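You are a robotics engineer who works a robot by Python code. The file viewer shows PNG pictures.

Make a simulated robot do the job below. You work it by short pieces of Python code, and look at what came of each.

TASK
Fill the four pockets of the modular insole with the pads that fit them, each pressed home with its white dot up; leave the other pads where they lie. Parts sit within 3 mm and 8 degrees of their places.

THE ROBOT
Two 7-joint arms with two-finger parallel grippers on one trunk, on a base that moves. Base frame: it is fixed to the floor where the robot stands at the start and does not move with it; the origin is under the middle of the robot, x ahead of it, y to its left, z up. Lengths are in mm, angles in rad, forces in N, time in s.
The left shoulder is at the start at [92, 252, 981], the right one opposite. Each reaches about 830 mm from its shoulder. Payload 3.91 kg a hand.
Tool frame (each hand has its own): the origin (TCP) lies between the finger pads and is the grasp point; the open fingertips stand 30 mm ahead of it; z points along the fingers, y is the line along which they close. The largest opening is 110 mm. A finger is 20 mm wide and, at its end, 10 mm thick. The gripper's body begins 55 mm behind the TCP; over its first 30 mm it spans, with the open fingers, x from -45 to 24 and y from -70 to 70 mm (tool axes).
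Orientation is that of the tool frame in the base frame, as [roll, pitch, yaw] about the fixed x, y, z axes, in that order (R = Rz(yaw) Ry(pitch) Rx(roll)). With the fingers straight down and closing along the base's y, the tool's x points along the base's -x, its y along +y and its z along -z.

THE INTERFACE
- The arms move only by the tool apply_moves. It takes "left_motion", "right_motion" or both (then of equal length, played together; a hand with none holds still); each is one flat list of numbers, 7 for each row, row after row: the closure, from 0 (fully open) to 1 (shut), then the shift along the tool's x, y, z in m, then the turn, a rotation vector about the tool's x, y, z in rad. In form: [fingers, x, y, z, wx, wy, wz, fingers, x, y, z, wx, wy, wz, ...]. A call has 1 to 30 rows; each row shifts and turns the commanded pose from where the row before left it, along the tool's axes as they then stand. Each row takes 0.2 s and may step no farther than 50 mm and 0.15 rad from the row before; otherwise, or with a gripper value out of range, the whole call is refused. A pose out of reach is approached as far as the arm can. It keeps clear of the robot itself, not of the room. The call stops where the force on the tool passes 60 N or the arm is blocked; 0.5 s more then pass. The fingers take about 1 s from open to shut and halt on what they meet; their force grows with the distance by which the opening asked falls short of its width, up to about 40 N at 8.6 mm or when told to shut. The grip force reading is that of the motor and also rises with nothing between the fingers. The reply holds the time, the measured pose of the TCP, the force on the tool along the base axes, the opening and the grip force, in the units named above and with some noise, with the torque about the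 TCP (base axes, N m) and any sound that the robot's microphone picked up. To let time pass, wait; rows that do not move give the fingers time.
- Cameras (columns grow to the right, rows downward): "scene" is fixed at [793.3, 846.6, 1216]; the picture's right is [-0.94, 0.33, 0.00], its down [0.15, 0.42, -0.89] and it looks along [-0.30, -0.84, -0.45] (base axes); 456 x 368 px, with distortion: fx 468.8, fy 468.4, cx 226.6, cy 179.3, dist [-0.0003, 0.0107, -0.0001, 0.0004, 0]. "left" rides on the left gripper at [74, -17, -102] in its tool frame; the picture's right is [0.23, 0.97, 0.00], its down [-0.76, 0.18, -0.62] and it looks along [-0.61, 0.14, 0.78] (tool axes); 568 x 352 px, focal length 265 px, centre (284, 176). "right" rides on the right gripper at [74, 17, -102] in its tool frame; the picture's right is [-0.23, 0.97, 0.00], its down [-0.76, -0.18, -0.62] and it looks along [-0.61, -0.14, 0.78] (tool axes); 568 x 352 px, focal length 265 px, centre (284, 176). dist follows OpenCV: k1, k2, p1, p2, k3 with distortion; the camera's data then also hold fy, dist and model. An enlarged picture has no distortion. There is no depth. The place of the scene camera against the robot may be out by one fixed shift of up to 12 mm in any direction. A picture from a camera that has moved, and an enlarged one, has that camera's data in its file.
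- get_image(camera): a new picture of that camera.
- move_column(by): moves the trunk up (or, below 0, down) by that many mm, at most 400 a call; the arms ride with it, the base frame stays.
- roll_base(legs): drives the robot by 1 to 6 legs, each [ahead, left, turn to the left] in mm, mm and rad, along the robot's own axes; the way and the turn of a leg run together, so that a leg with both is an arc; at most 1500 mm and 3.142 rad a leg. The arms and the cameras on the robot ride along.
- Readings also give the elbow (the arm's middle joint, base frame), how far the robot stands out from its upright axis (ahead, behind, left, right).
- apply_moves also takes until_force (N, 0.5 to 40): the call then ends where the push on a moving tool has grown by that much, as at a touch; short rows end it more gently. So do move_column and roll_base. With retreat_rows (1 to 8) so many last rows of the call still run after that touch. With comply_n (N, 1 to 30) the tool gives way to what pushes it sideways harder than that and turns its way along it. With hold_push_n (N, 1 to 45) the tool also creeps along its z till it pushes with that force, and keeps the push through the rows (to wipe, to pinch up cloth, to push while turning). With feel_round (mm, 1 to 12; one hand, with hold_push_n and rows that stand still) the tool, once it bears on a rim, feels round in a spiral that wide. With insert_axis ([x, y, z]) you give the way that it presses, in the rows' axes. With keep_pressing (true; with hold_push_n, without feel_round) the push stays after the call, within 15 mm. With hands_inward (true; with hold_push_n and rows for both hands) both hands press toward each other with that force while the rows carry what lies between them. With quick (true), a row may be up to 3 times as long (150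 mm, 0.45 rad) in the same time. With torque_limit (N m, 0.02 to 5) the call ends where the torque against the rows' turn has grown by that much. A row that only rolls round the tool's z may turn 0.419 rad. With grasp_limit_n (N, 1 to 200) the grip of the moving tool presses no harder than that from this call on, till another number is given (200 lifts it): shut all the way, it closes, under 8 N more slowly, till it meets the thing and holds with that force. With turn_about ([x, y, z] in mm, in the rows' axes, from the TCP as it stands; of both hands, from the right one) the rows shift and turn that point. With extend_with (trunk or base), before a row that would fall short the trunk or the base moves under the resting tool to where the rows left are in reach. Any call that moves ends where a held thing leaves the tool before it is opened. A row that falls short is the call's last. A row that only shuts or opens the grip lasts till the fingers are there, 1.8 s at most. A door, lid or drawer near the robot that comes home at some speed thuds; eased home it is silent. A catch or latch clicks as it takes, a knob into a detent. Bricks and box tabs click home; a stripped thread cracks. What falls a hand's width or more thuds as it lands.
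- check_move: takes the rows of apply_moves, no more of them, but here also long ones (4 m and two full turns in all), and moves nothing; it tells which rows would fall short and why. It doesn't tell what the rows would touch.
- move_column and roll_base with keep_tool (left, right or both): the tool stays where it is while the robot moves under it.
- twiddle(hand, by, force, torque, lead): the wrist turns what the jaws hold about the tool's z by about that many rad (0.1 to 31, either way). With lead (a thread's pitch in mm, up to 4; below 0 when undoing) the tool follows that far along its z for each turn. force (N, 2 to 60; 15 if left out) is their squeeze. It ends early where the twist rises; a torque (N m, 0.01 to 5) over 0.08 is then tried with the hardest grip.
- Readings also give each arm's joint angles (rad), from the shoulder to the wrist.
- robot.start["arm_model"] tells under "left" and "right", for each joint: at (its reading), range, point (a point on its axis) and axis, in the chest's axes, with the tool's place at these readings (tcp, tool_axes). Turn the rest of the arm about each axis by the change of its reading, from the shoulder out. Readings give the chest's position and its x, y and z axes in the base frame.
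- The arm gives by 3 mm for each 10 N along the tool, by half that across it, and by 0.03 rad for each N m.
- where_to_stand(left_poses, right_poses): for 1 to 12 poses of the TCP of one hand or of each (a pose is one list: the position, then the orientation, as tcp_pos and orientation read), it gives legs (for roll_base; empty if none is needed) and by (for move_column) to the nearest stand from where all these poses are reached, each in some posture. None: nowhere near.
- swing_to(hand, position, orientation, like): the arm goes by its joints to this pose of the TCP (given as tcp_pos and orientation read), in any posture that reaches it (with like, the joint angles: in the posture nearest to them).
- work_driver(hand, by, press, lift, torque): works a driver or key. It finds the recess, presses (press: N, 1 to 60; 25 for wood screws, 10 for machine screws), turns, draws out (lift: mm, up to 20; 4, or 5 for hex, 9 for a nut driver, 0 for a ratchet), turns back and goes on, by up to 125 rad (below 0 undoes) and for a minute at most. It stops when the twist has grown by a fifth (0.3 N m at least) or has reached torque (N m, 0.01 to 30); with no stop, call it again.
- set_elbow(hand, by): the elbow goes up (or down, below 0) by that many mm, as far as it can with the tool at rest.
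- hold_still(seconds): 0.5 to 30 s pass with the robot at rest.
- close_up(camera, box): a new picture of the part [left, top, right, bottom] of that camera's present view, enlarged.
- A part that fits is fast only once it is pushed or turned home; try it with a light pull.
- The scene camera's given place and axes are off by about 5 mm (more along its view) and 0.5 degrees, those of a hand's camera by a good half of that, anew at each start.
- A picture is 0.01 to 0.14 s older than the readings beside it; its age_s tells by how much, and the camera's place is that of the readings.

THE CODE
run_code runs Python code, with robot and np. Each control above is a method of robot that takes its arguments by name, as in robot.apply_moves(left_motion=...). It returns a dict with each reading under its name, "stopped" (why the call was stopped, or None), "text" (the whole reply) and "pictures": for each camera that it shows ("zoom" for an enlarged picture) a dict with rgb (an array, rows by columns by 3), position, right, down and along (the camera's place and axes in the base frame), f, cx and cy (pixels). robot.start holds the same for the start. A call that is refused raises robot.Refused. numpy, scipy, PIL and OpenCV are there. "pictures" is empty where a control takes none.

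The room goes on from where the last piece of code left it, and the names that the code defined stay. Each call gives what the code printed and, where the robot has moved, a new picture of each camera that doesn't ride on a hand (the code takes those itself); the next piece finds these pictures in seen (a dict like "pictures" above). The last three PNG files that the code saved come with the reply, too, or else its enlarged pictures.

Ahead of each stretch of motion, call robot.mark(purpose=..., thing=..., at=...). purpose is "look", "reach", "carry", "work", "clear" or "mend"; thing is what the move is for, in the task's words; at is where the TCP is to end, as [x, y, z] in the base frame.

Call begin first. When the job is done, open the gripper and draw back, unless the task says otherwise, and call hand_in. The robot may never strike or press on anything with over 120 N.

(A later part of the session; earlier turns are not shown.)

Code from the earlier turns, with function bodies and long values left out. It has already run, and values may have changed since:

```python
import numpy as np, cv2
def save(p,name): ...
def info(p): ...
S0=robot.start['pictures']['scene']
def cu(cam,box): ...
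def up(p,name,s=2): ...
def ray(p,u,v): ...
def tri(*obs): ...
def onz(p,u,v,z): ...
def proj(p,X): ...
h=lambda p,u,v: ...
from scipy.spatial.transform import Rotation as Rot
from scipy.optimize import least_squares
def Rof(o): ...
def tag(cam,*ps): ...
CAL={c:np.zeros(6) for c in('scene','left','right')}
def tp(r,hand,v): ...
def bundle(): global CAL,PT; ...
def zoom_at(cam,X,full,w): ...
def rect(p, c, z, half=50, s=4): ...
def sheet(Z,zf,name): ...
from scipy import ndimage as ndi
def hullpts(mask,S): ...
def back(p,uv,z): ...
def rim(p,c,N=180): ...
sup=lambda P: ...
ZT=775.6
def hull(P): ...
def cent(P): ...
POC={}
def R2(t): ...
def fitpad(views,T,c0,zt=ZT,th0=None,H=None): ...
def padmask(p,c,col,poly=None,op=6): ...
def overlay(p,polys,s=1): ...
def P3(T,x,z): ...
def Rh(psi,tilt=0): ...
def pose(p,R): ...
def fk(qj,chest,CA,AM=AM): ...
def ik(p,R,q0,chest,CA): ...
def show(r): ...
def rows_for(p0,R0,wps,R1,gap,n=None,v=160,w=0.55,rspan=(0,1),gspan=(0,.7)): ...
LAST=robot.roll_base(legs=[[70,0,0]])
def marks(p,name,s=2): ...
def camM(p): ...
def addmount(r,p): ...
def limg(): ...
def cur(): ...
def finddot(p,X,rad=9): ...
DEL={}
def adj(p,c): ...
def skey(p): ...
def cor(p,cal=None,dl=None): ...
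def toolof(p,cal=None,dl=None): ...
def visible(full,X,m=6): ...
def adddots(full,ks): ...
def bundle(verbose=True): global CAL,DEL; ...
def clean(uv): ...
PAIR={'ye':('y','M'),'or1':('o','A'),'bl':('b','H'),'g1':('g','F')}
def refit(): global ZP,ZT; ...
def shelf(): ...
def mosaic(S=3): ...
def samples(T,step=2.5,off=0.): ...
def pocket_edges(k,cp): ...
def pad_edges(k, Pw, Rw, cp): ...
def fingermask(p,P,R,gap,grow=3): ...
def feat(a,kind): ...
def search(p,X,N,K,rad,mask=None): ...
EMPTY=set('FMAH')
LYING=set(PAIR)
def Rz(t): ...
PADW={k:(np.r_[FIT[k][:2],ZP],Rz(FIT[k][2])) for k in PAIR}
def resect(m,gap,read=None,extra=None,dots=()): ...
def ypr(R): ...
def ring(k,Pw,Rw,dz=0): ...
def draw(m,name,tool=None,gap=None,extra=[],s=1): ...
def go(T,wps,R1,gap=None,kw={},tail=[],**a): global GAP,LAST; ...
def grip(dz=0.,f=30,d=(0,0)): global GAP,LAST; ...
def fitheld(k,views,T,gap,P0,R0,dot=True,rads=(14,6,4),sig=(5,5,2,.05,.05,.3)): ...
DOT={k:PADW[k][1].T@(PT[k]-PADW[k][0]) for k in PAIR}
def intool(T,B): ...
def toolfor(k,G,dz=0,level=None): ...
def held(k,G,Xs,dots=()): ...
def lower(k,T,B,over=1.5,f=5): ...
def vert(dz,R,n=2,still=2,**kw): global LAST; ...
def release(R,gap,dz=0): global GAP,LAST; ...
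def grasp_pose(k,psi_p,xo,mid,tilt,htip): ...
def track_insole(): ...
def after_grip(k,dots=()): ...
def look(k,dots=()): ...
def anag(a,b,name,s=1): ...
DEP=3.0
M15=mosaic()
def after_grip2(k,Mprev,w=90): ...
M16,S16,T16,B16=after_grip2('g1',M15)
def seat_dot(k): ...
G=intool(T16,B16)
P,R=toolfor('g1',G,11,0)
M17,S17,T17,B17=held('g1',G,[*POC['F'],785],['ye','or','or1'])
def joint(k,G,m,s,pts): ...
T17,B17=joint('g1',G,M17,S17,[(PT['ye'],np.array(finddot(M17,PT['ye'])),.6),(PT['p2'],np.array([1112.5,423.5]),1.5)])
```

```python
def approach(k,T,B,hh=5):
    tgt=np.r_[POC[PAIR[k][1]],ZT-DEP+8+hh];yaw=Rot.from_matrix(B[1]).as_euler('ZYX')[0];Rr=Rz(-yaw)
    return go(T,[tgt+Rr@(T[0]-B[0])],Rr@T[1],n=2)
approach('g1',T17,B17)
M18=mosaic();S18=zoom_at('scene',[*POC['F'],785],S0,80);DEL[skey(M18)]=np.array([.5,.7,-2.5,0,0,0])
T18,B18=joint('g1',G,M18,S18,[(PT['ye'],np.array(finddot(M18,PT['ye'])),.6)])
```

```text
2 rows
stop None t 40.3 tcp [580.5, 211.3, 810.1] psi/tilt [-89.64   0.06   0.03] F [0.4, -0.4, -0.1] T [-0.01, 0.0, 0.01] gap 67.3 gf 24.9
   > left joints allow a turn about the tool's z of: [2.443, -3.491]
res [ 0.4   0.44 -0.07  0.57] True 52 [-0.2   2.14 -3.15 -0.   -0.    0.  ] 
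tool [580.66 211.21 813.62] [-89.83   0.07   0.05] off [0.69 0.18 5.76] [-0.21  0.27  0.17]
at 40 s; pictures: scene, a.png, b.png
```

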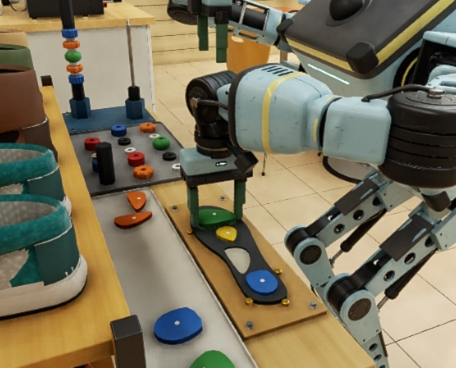

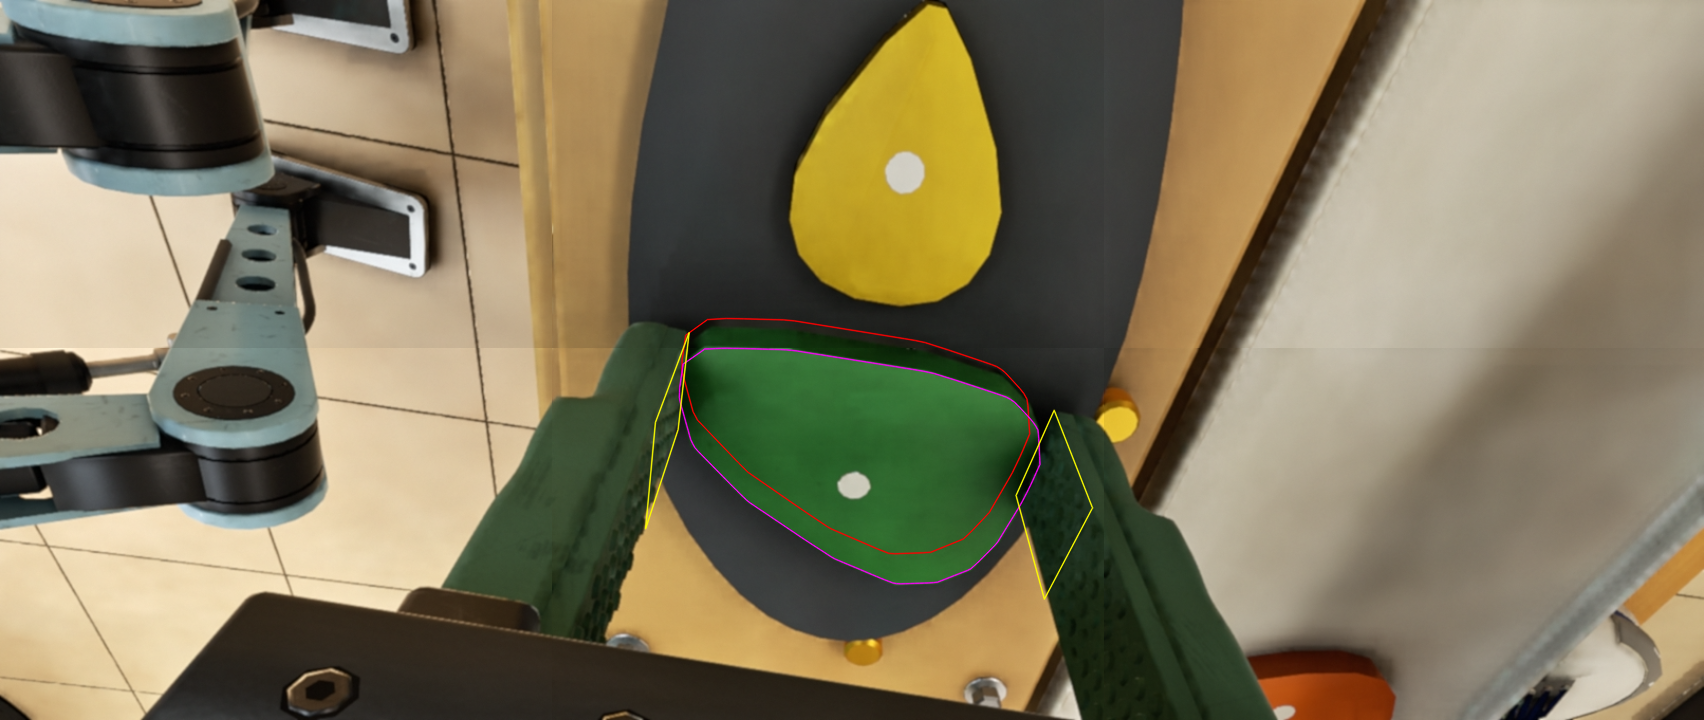

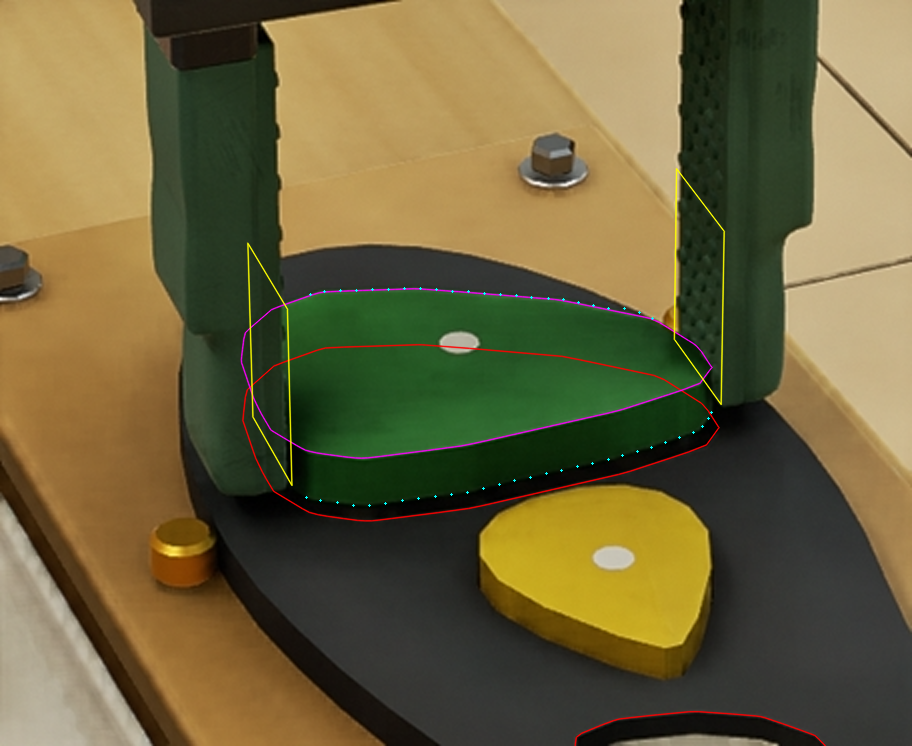

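```python
def insert(k,T,B,over=2.5,f=5):
    global LAST
    tgt=np.r_[POC[PAIR[k][1]],ZT-DEP+8];d=tgt-B[0];R=T[1];rest=d[2]-over+1
    rows=[1,*(R.T@np.r_[d[:2],-1]/1000),0,0,0]+[1,*(R.T@np.r_[0,0,rest/3]/1000),0,0,0]*3
    LAST=robot.apply_moves(left_motion=[float(x) for x in rows],until_force=f);show(LAST)
insert('g1',T18,B18)
M19=mosaic();S19=zoom_at('scene',[*POC['F'],785],S0,80)
Xg=np.r_[POC['F'],ZT-2.9+8]+DOT['g1'];print(onz(cor(S19),*finddot(S19,Xg),Xg[2])-Xg)
draw(S19,'b.png',None,0,[(ring('g1',np.r_[POC['F'],ZT-DEP+8],np.eye(3)),(255,0,255))],s=2);save(M19,'a.png')
```

```text
stop stopped in row 4 (left hand): the force on the tool changed by as much as was asked; the commanded pose now lies on the row's line, as far along as the tool got t 41.9 tcp [579.4, 210.4, 804.4] psi/tilt [-89.64   0.06   0.03] F [0.2, 0.5, 0.1] T [0.02, 0.03, -0.01] gap 67.3 gf 24.7
   > left joints allow a turn about the tool's z of: [2.443, -3.491]
   > stopped in row 4 (left hand): the force on the tool changed by as much as was asked; the commanded pose now lies on the row's line, as far along as the tool got
[-0.55 -0.69  0.  ]
at 42 s; pictures: scene, b.png, a.png
```

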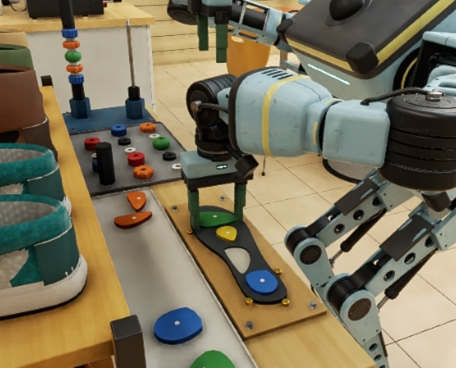

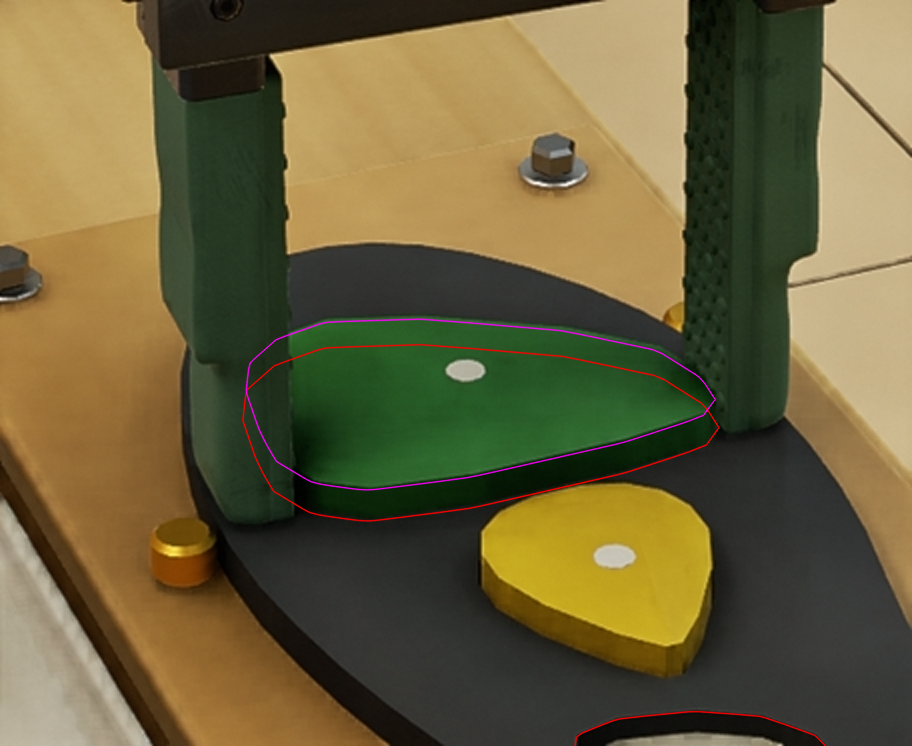

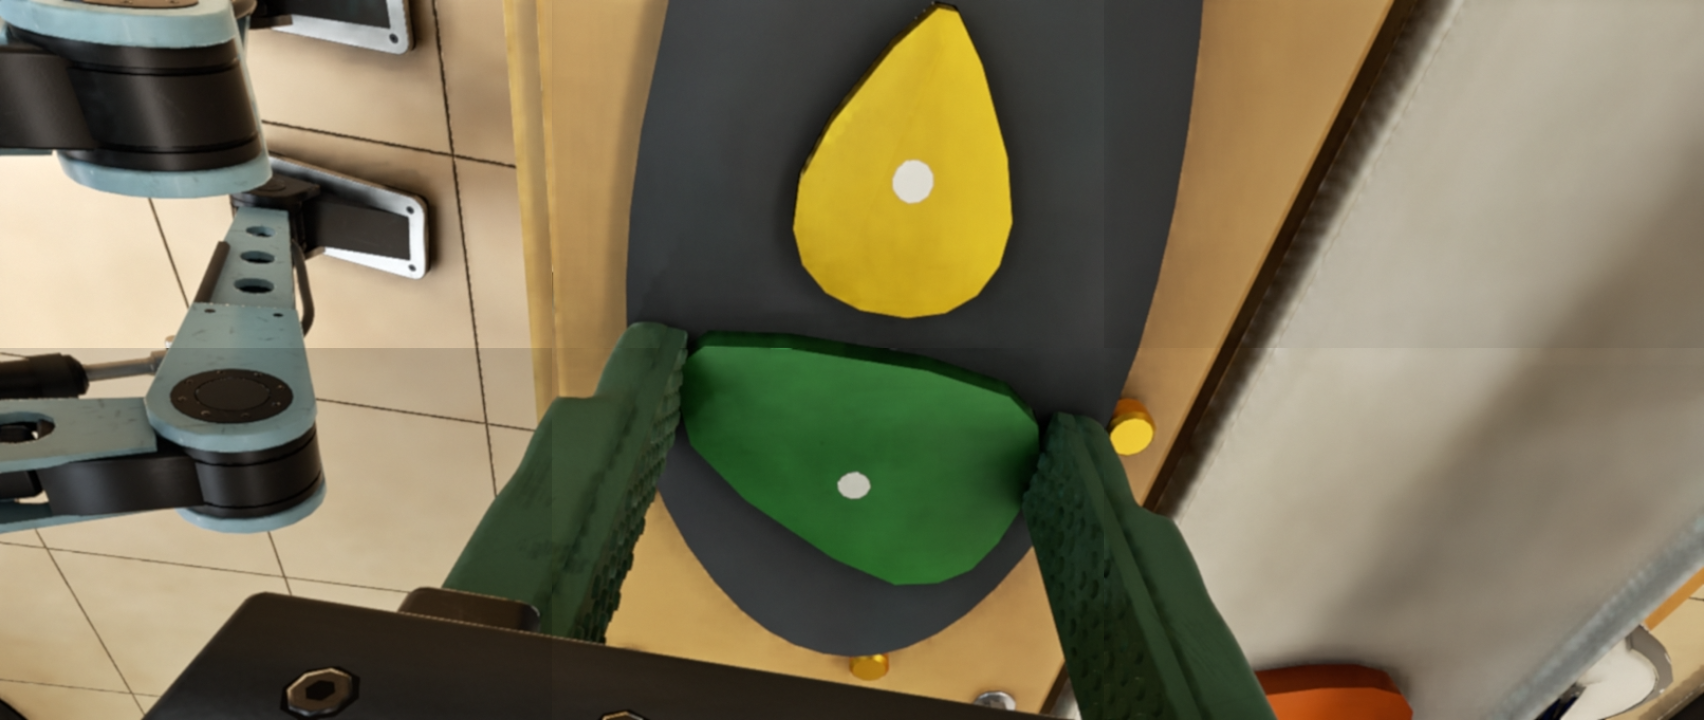

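```python
robot.mark(purpose='work',thing='green forefoot pad',at=[580,211,808])
vert(-6,T18[1],3,1)
Mp=mosaic();Sp=zoom_at('scene',[*POC['F'],785],S0,80);anag(S19,Sp,'a.png',2)
```

```text
stop None t 42.7 tcp [579.5, 210.5, 804.3] psi/tilt [-89.64  -0.06  -0.09] F [-0.6, 0.6, 12.5] T [-0.01, 0.23, -0.04] gap 67.3 gf 25.0
   > left joints allow a turn about the tool's z of: [2.443, -3.491]
at 43 s; pictures: scene, a.png
```

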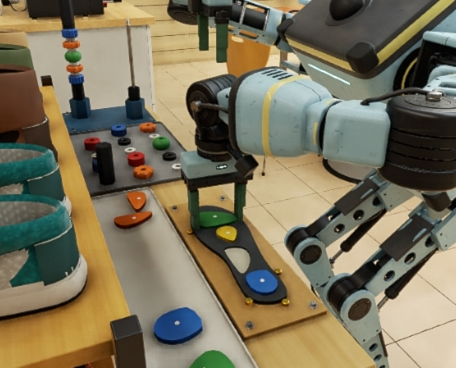

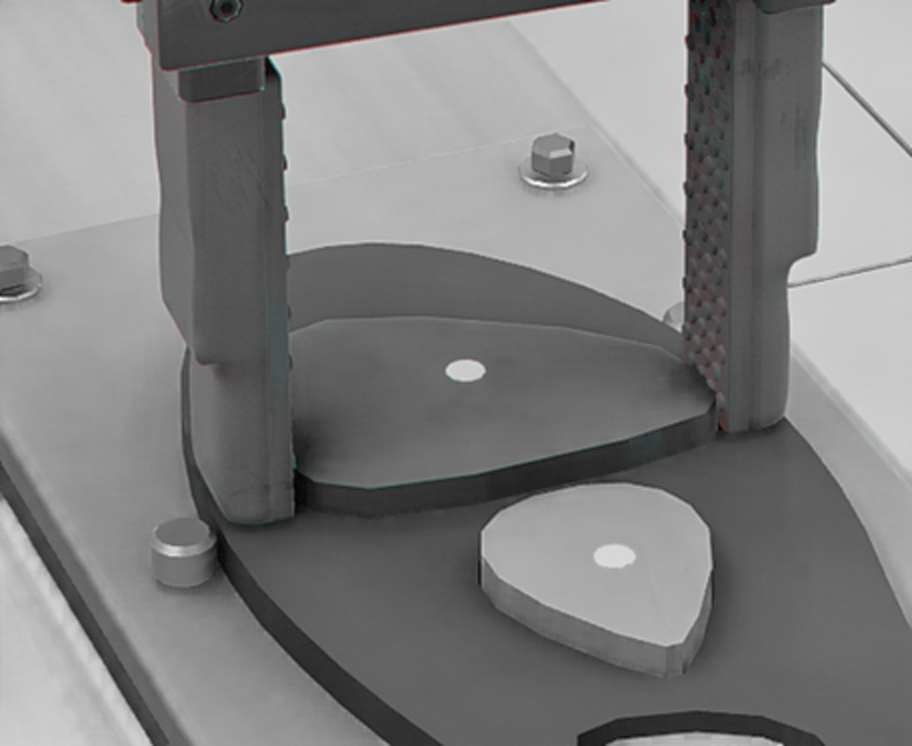

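```python
vert(8.8,T18[1],4,1)
Mq=mosaic();Sq=zoom_at('scene',[*POC['F'],785],S0,80);anag(Mp,Mq,'a.png');anag(Sp,Sq,'b.png',2)
```

```text
stop None t 43.9 tcp [579.8, 209.6, 806.2] psi/tilt [-89.64  -0.06   0.03] F [-1.0, -0.5, -0.7] T [0.02, -0.01, 0.04] gap 67.3 gf 25.1
   > left joints allow a turn about the tool's z of: [2.443, -3.491]
at 44 s; pictures: scene, a.png, b.png
```

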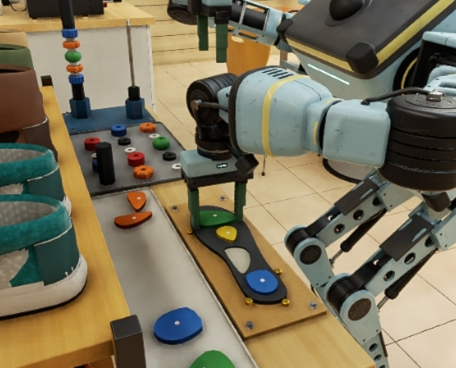

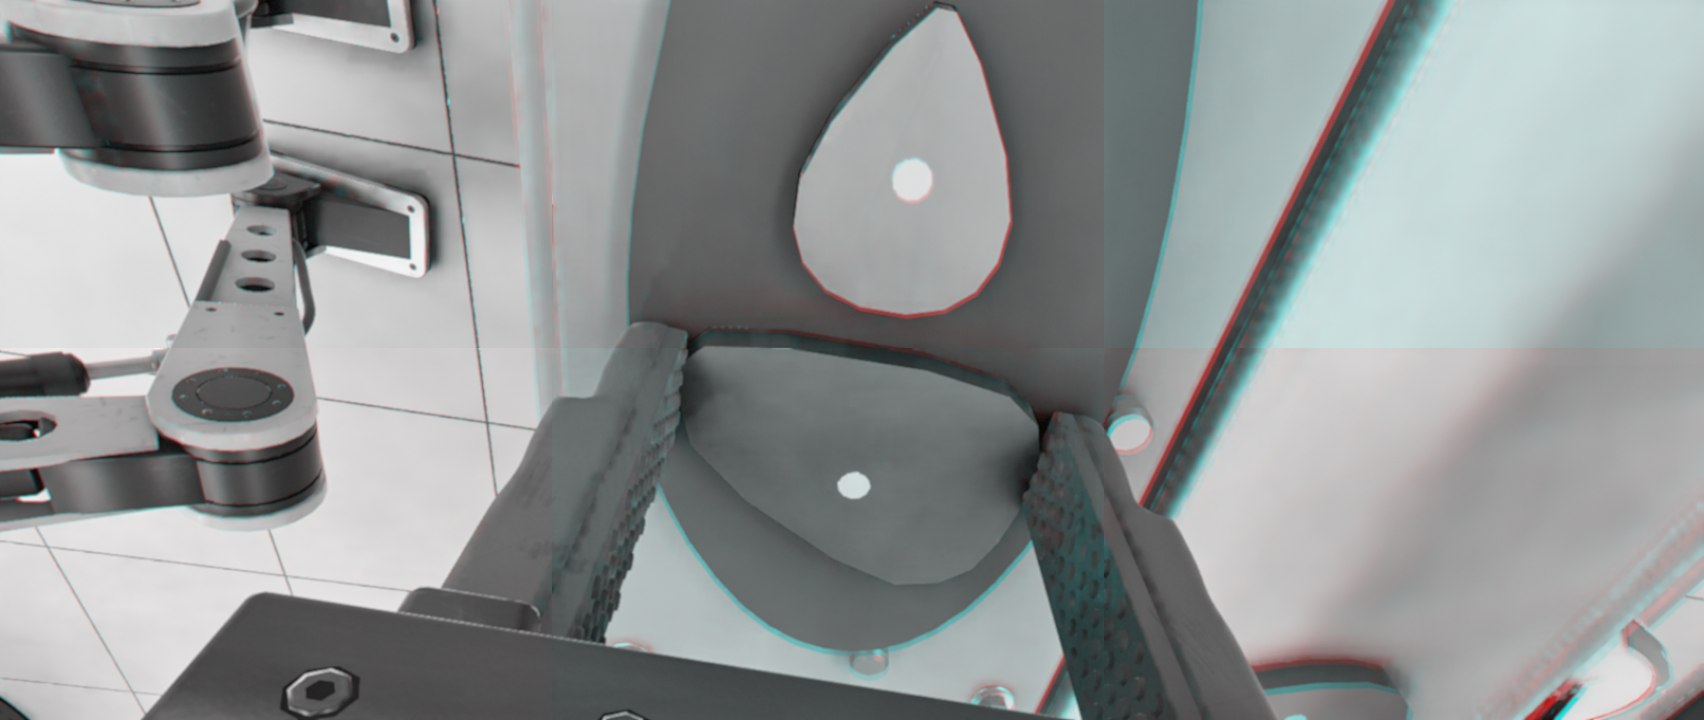

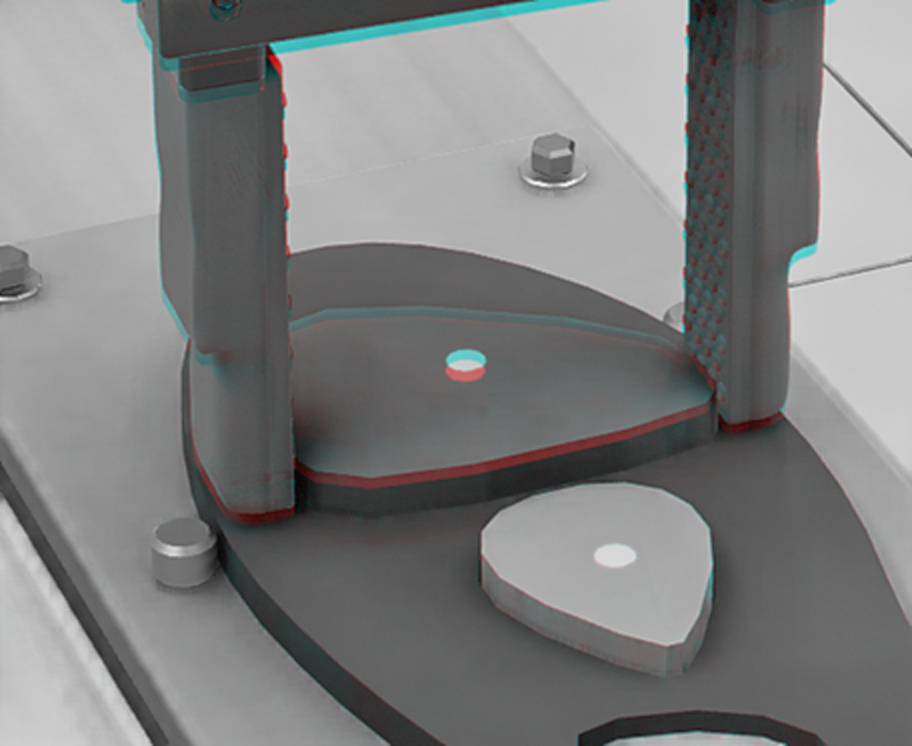

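```python
track_before=dict(POC)
seat_dot('ye');seat_dot('bl')
for m,s in ((Mp,Sp),(Mq,Sq)):
    key=skey(m);mean=np.array([.2,1.5,-2.5,0,0,0]);DEL[key]=mean.copy();cy_=np.array(finddot(m,PT['ye']));cg=np.array(finddot(s,Xg));Y=onz(cor(s),*finddot(s,PT['ye']),PT['ye'][2])
    def res(x):
        T=toolof(m,None,{key:x});return np.r_[(proj(cor(m,None,{key:x}),Y)-cy_)/.5,(proj(cor(s),T[0]+T[1]@(G[0]+G[1]@DOT['g1']))-cg)/.3,(x-mean)/np.array([1.5]*3+[.001]*3)]
    r=least_squares(res,mean,x_scale=[1,1,1,.003,.003,.003]);DEL[key]=r.x;T=toolof(m);sh=Y-(np.r_[POC['M'],ZT-2.9+8]+DOT['ye'])-[.17,.04,0]
    print('tool',T[0],ypr(T[1]),'insole shift',sh,'pad off seat',T[0]+T[1]@G[0]-np.r_[POC['F'],ZT-2.9+8]-sh,Rot.from_matrix(T[1]@G[1]).as_euler('ZYX',degrees=True),r.fun[:4])
Tq=T;shq=sh
a=cu('left',[215,95,365,188]);up(a,'a.png');up(Sp,'b.png')
```

```text
dot ye True [-0.26 -0.47  0.  ]
dot bl True [-0.19 -0.63  0.  ]
tool [579.65 210.56 808.07] [-89.8   -0.06  -0.1 ] insole shift [-0.25 -0.35  0.  ] pad off seat [-0.13 -0.18  0.12] [-0.18  0.42  0.04] [ 0.87  0.63 -1.29 -0.3 ]
tool [579.43 210.51 809.85] [-89.85  -0.01   0.07] insole shift [-0.4  -0.49  0.  ] pad off seat [-0.13 -0.07  1.9 ] [-0.23  0.26  0.09] [ 0.43  0.34 -0.68 -0.16]
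at 44 s; pictures: a.png, b.png
```

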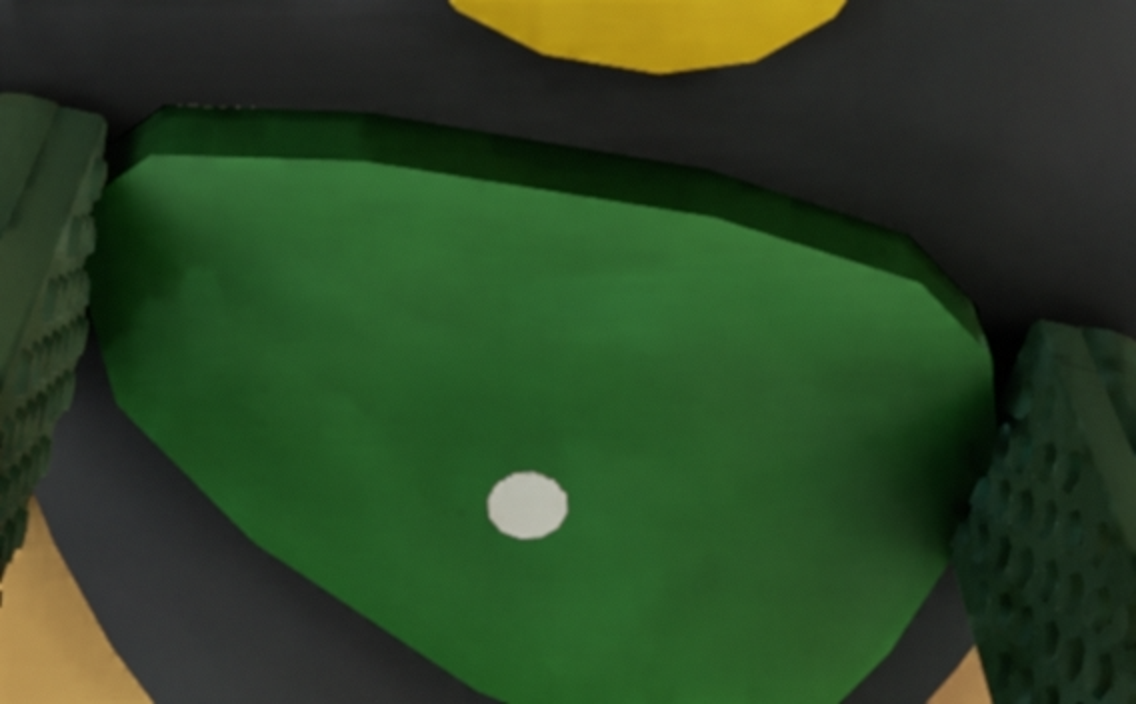

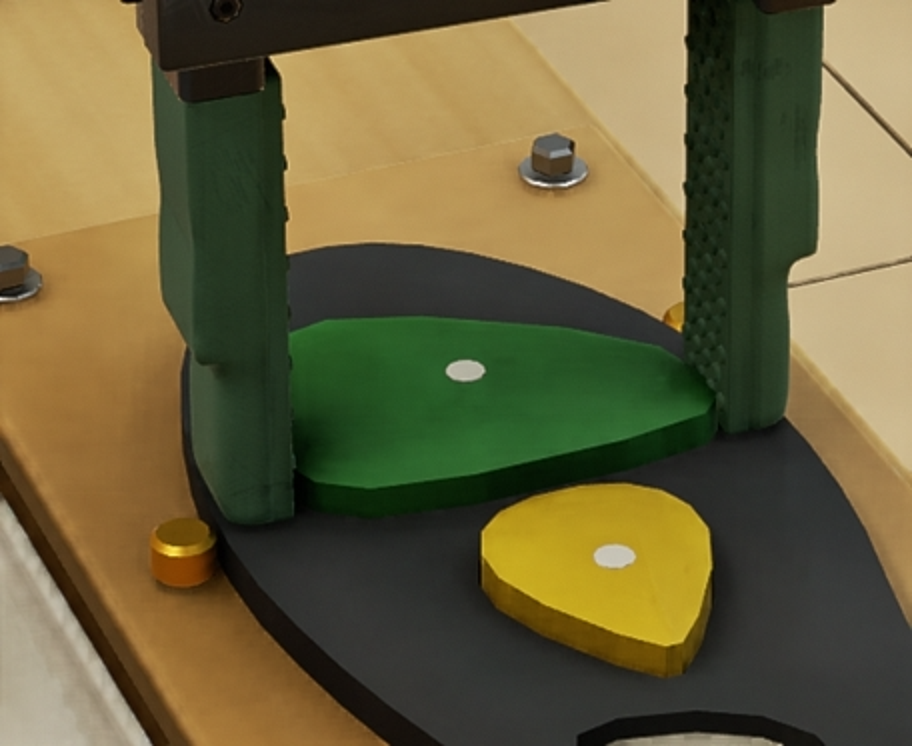

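```python
robot.mark(purpose='mend',thing='green forefoot pad',at=[579.5,210.5,820])
vert(10.5,Tq[1],3,0)
EMPTY.discard('F');track_insole();EMPTY.add('F');seat_dot('ye')
M20=mosaic();S20=zoom_at('scene',[*POC['F'],785],S0,80);DEL[skey(M20)]=np.array([.2,1.5,-2.5,0,0,0])
T20,B20=joint('g1',G,M20,S20,[(PT['ye'],np.array(finddot(M20,PT['ye'])),.6)])
```

```text
stop None t 44.9 tcp [580.0, 212.3, 818.0] psi/tilt [-89.64   0.06   0.03] F [-0.6, 0.2, -0.3] T [0.01, 0.02, -0.02] gap 67.3 gf 24.8
   > left joints allow a turn about the tool's z of: [2.443, -3.491]
insole moved [-0.32 -0.42] -0.03341614747271843 65 0.18748869326583067
dot ye True [ 0.13 -0.22  0.  ]
res [ 0.21  0.27 -0.04  0.76] True 52 [ 0.63  0.16 -2.57 -0.   -0.    0.  ] 
tool [580.   210.77 820.26] [-89.89  -0.03   0.05] off [ 0.41  0.12 12.42] [-0.27  0.27  0.08]
at 45 s; pictures: scene, a.png, b.png
```

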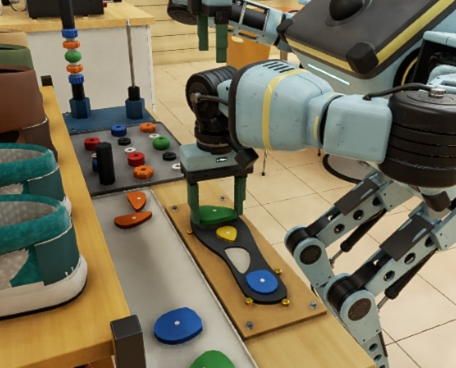

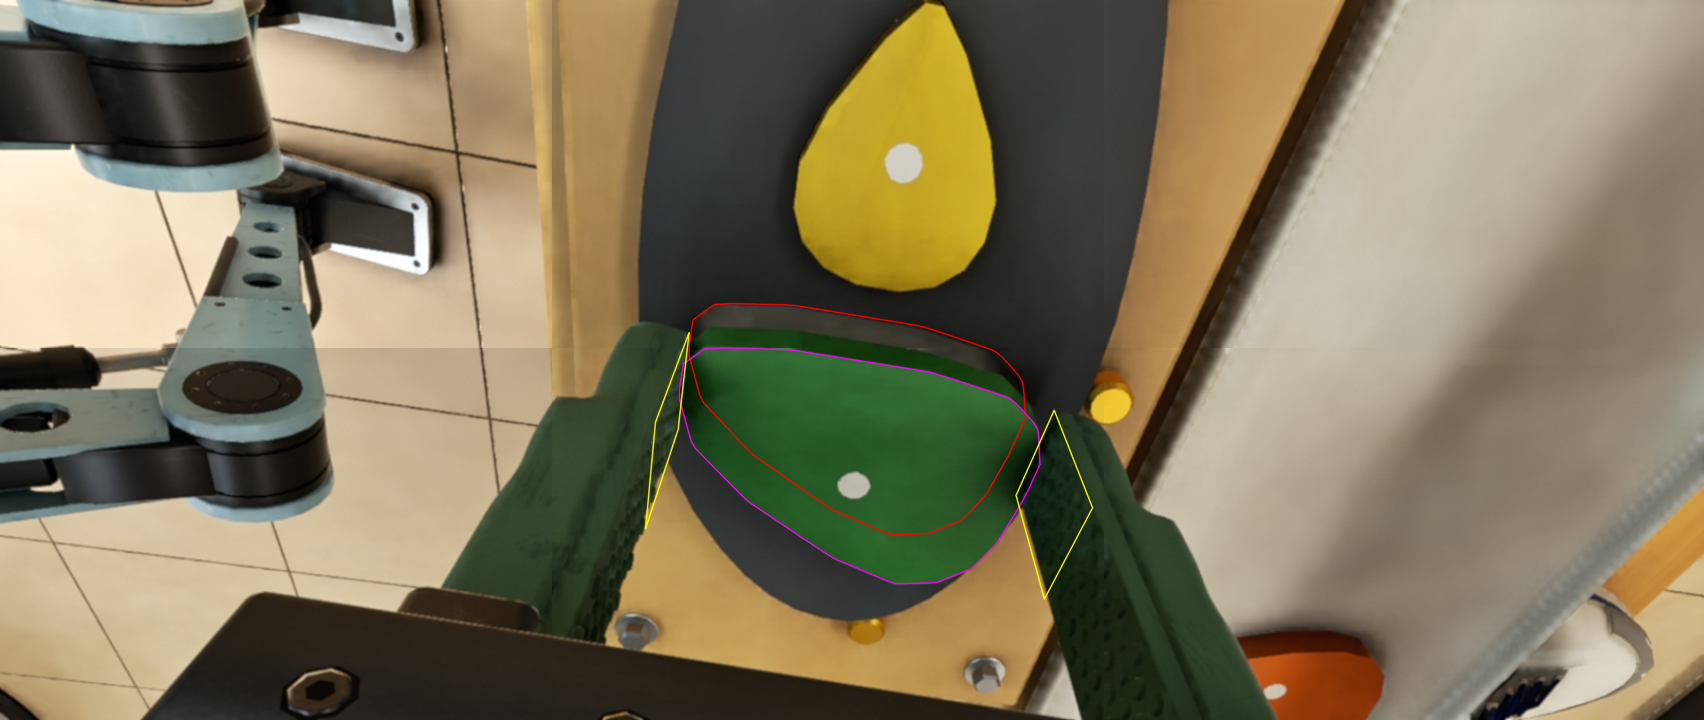

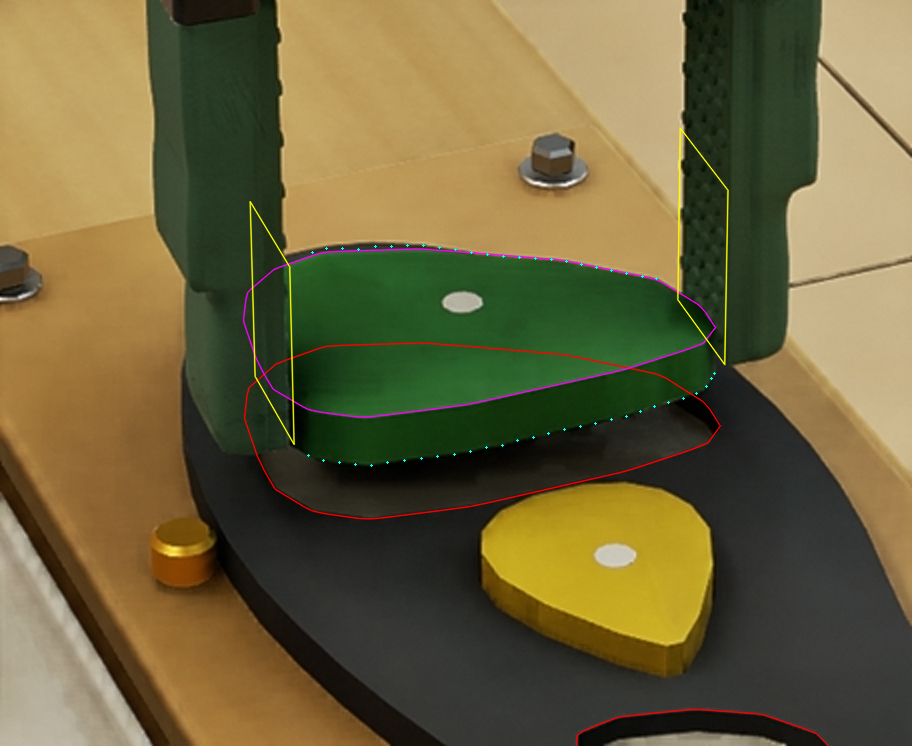

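```python
robot.mark(purpose='work',thing='green forefoot pad',at=[579.6,210.6,808])
r=vert(-14.2,T20[1],5,0,until_force=8)
if r['left_tcp_pos'][2]<807 and not r['stopped']:
    vert(-5.5,T20[1],3,1)
Mp=mosaic();Sp2=zoom_at('scene',[*track_before['F'],785],S0,80);anag(Sp,Sp2,'a.png',2)
```

```text
stop None t 46.4 tcp [578.8, 211.2, 805.1] psi/tilt [-89.42  -0.11  -0.03] F [0.0, 0.8, 4.6] T [0.01, 0.13, -0.08] gap 67.3 gf 24.9
   > left joints allow a turn about the tool's z of: [2.443, -3.491]
stop None t 47.2 tcp [578.8, 211.2, 805.1] psi/tilt [-89.36   0.    -0.09] F [0.3, 3.5, 13.8] T [0.01, 0.24, -0.1] gap 67.3 gf 24.8
   > left joints allow a turn about the tool's z of: [2.443, -3.491]
at 47 s; pictures: scene, a.png
```

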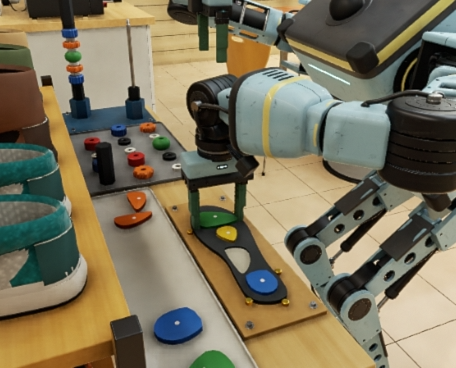

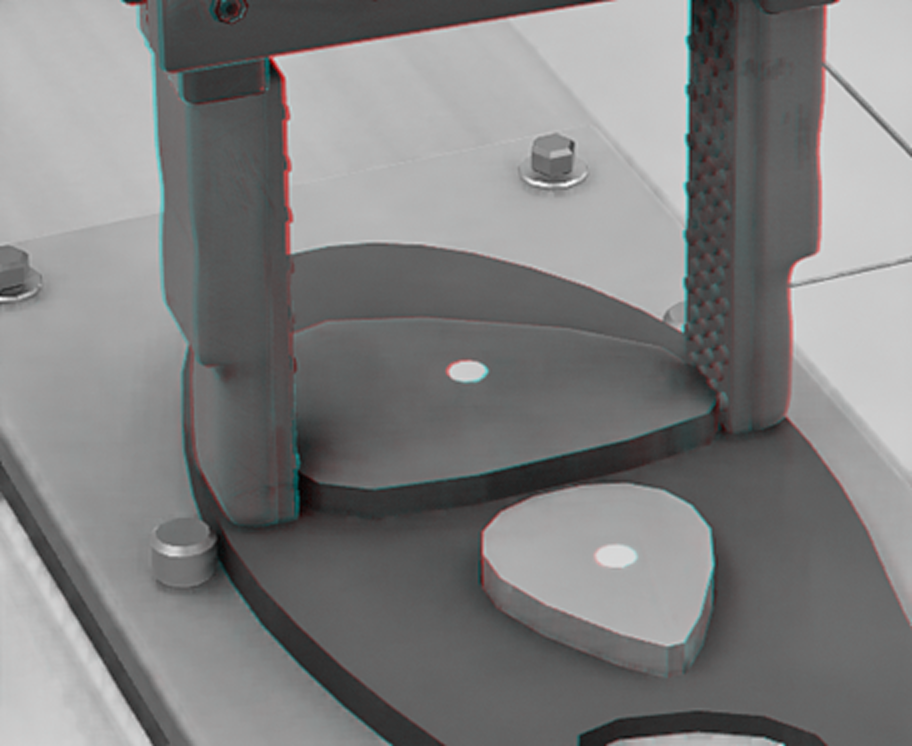

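```python
vert(-6,T20[1],3,2)
Mp=mosaic();Sp3=zoom_at('scene',[*track_before['F'],785],S0,80);anag(Sp2,Sp3,'a.png',2)
```

```text
stop None t 48.3 tcp [578.8, 211.2, 805.1] psi/tilt [-89.36   0.    -0.09] F [-0.9, 4.9, 25.7] T [0.12, 0.41, -0.12] gap 67.3 gf 24.8
   > left joints allow a turn about the tool's z of: [2.443, -3.491]
at 48 s; pictures: scene, a.png
```

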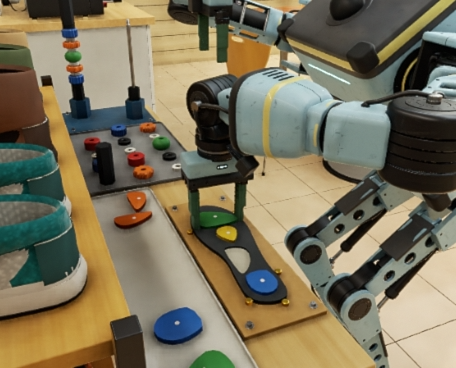

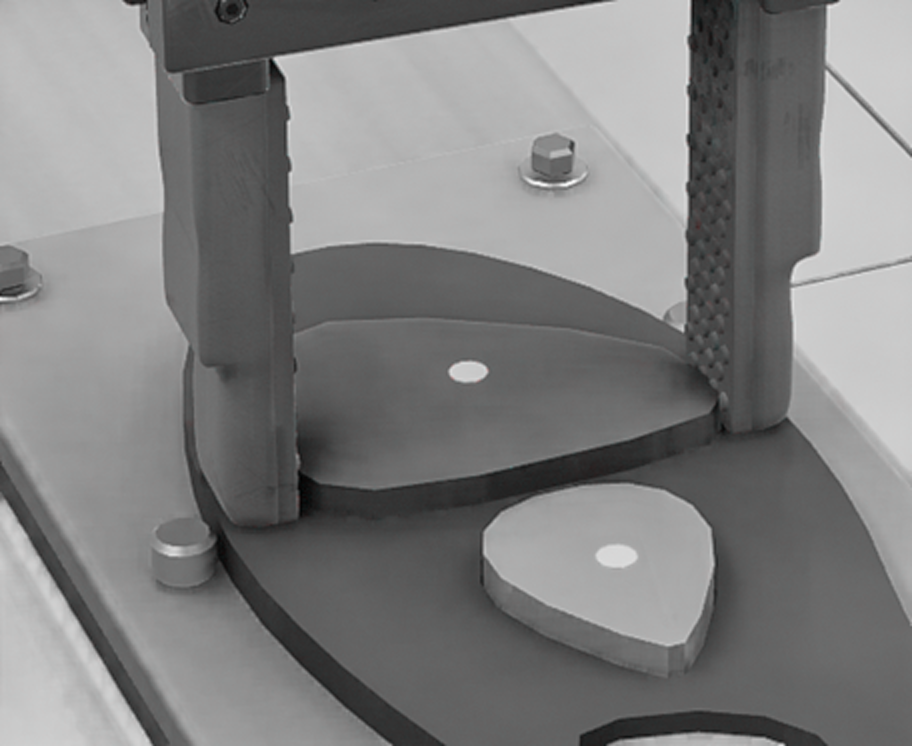

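```python
vert(15.2,T20[1],5,1)
Mq=mosaic();Sq=zoom_at('scene',[*track_before['F'],785],S0,80);anag(Mp,Mq,'a.png');anag(Sp3,Sq,'b.png',2)
```

```text
stop None t 49.8 tcp [579.8, 210.7, 806.8] psi/tilt [-89.3    0.     0.09] F [-0.7, -0.1, -0.3] T [-0.03, 0.0, 0.01] gap 67.3 gf 24.8
   > left joints allow a turn about the tool's z of: [2.443, -3.491]
at 50 s; pictures: scene, a.png, b.png
```

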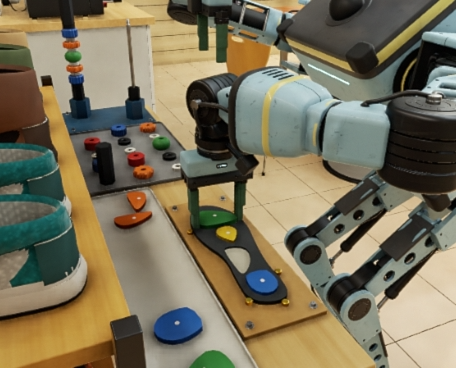

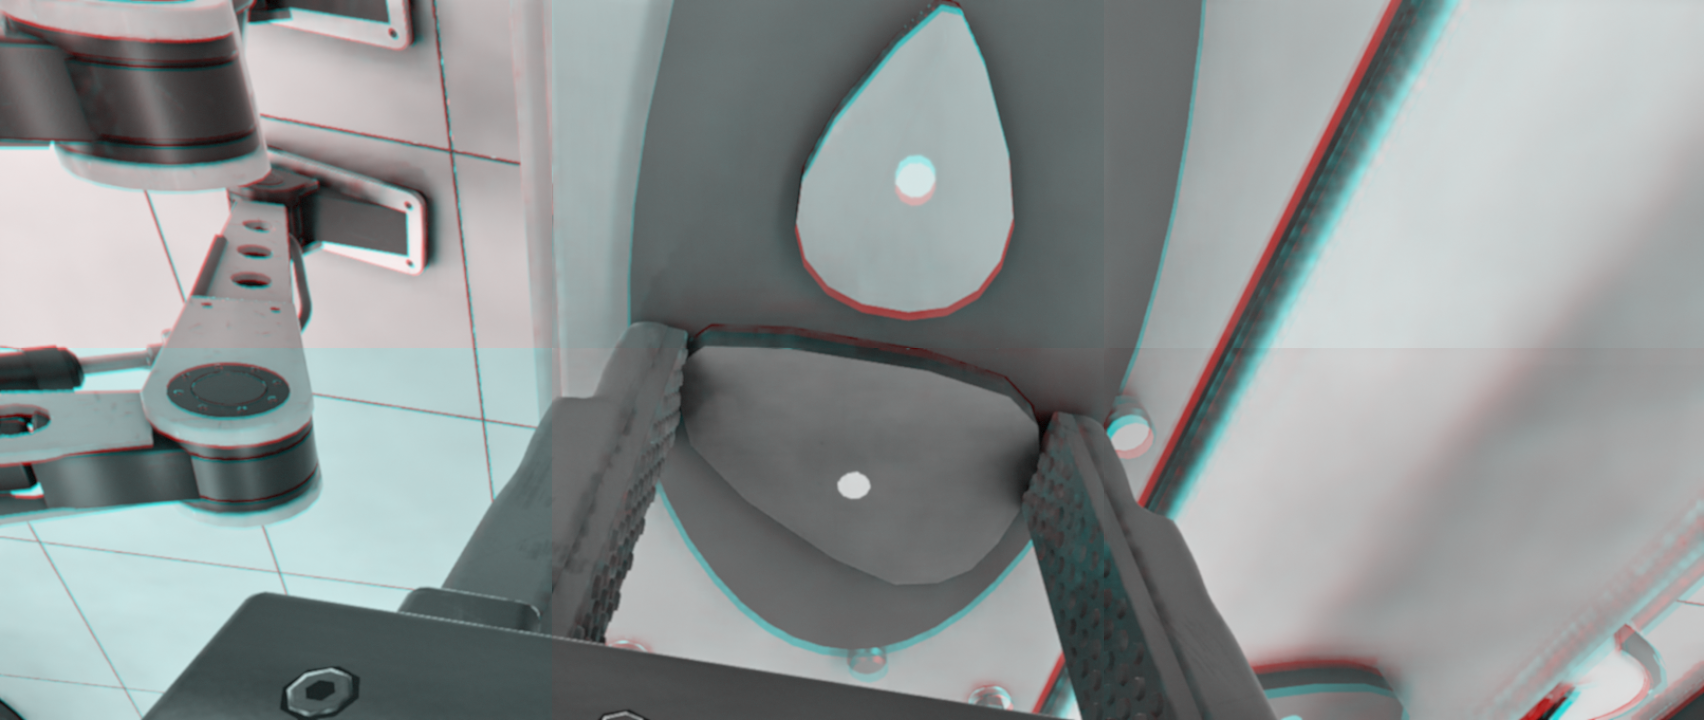

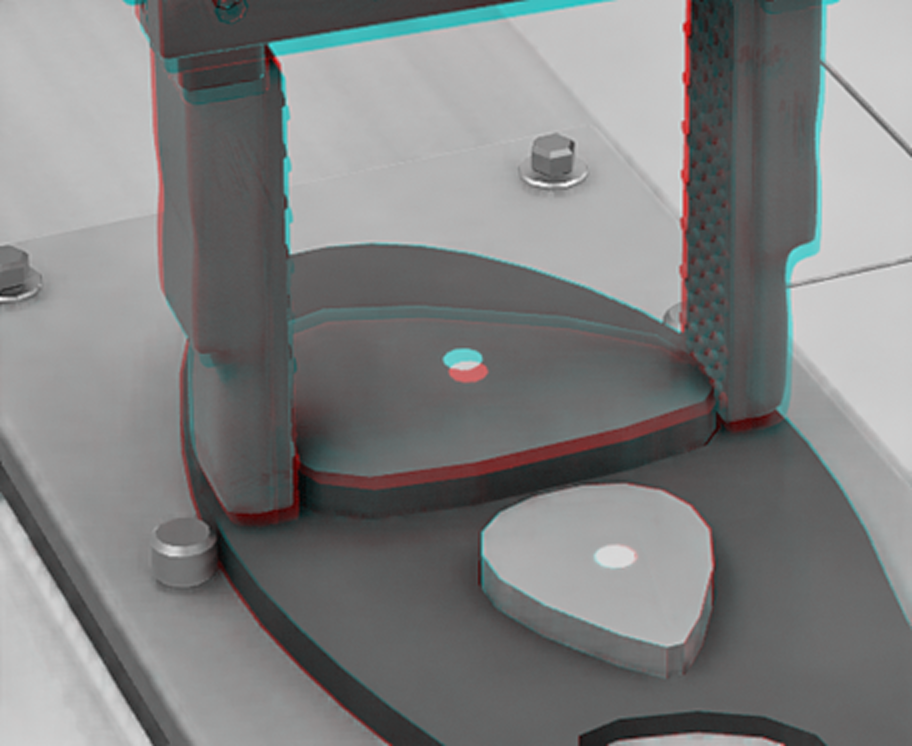

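```python
robot.mark(purpose='mend',thing='green forefoot pad',at=[579.5,210.5,845])
vert(35,T20[1],4,0)
track_insole();seat_dot('ye')
M21=mosaic();S21=zoom_at('scene',[*POC['F'],800],S0,84);DEL[skey(M21)]=np.array([.2,1.,-2.5,0,0,0])
T21,B21=joint('g1',G,M21,S21,[(PT['ye'],np.array(finddot(M21,PT['ye'])),.6)])
up(zoom_at('scene',[*POC['F'],777],S0,76),'c.png')
```

```text
stop None t 51.0 tcp [579.0, 211.4, 842.7] psi/tilt [-89.19   0.     0.09] F [0.4, 0.2, 0.1] T [0.04, 0.03, 0.01] gap 67.3 gf 24.9
   > left joints allow a turn about the tool's z of: [2.443, -3.491]
insole moved [-0.05  0.29] -0.020016172187310166 140 0.16550678630652776
dot ye True [ 0.26 -0.15  0.  ]
res [ 1.32  0.81 -0.91  1.75] True 52 [ 1.36  0.53 -2.18 -0.   -0.    0.  ] 
tool [579.36 210.57 845.6 ] [-89.31  -0.1    0.1 ] off [-0.06 -0.37 37.77] [ 0.31  0.23 -0.  ]
at 51 s; pictures: scene, a.png, b.png, c.png
```

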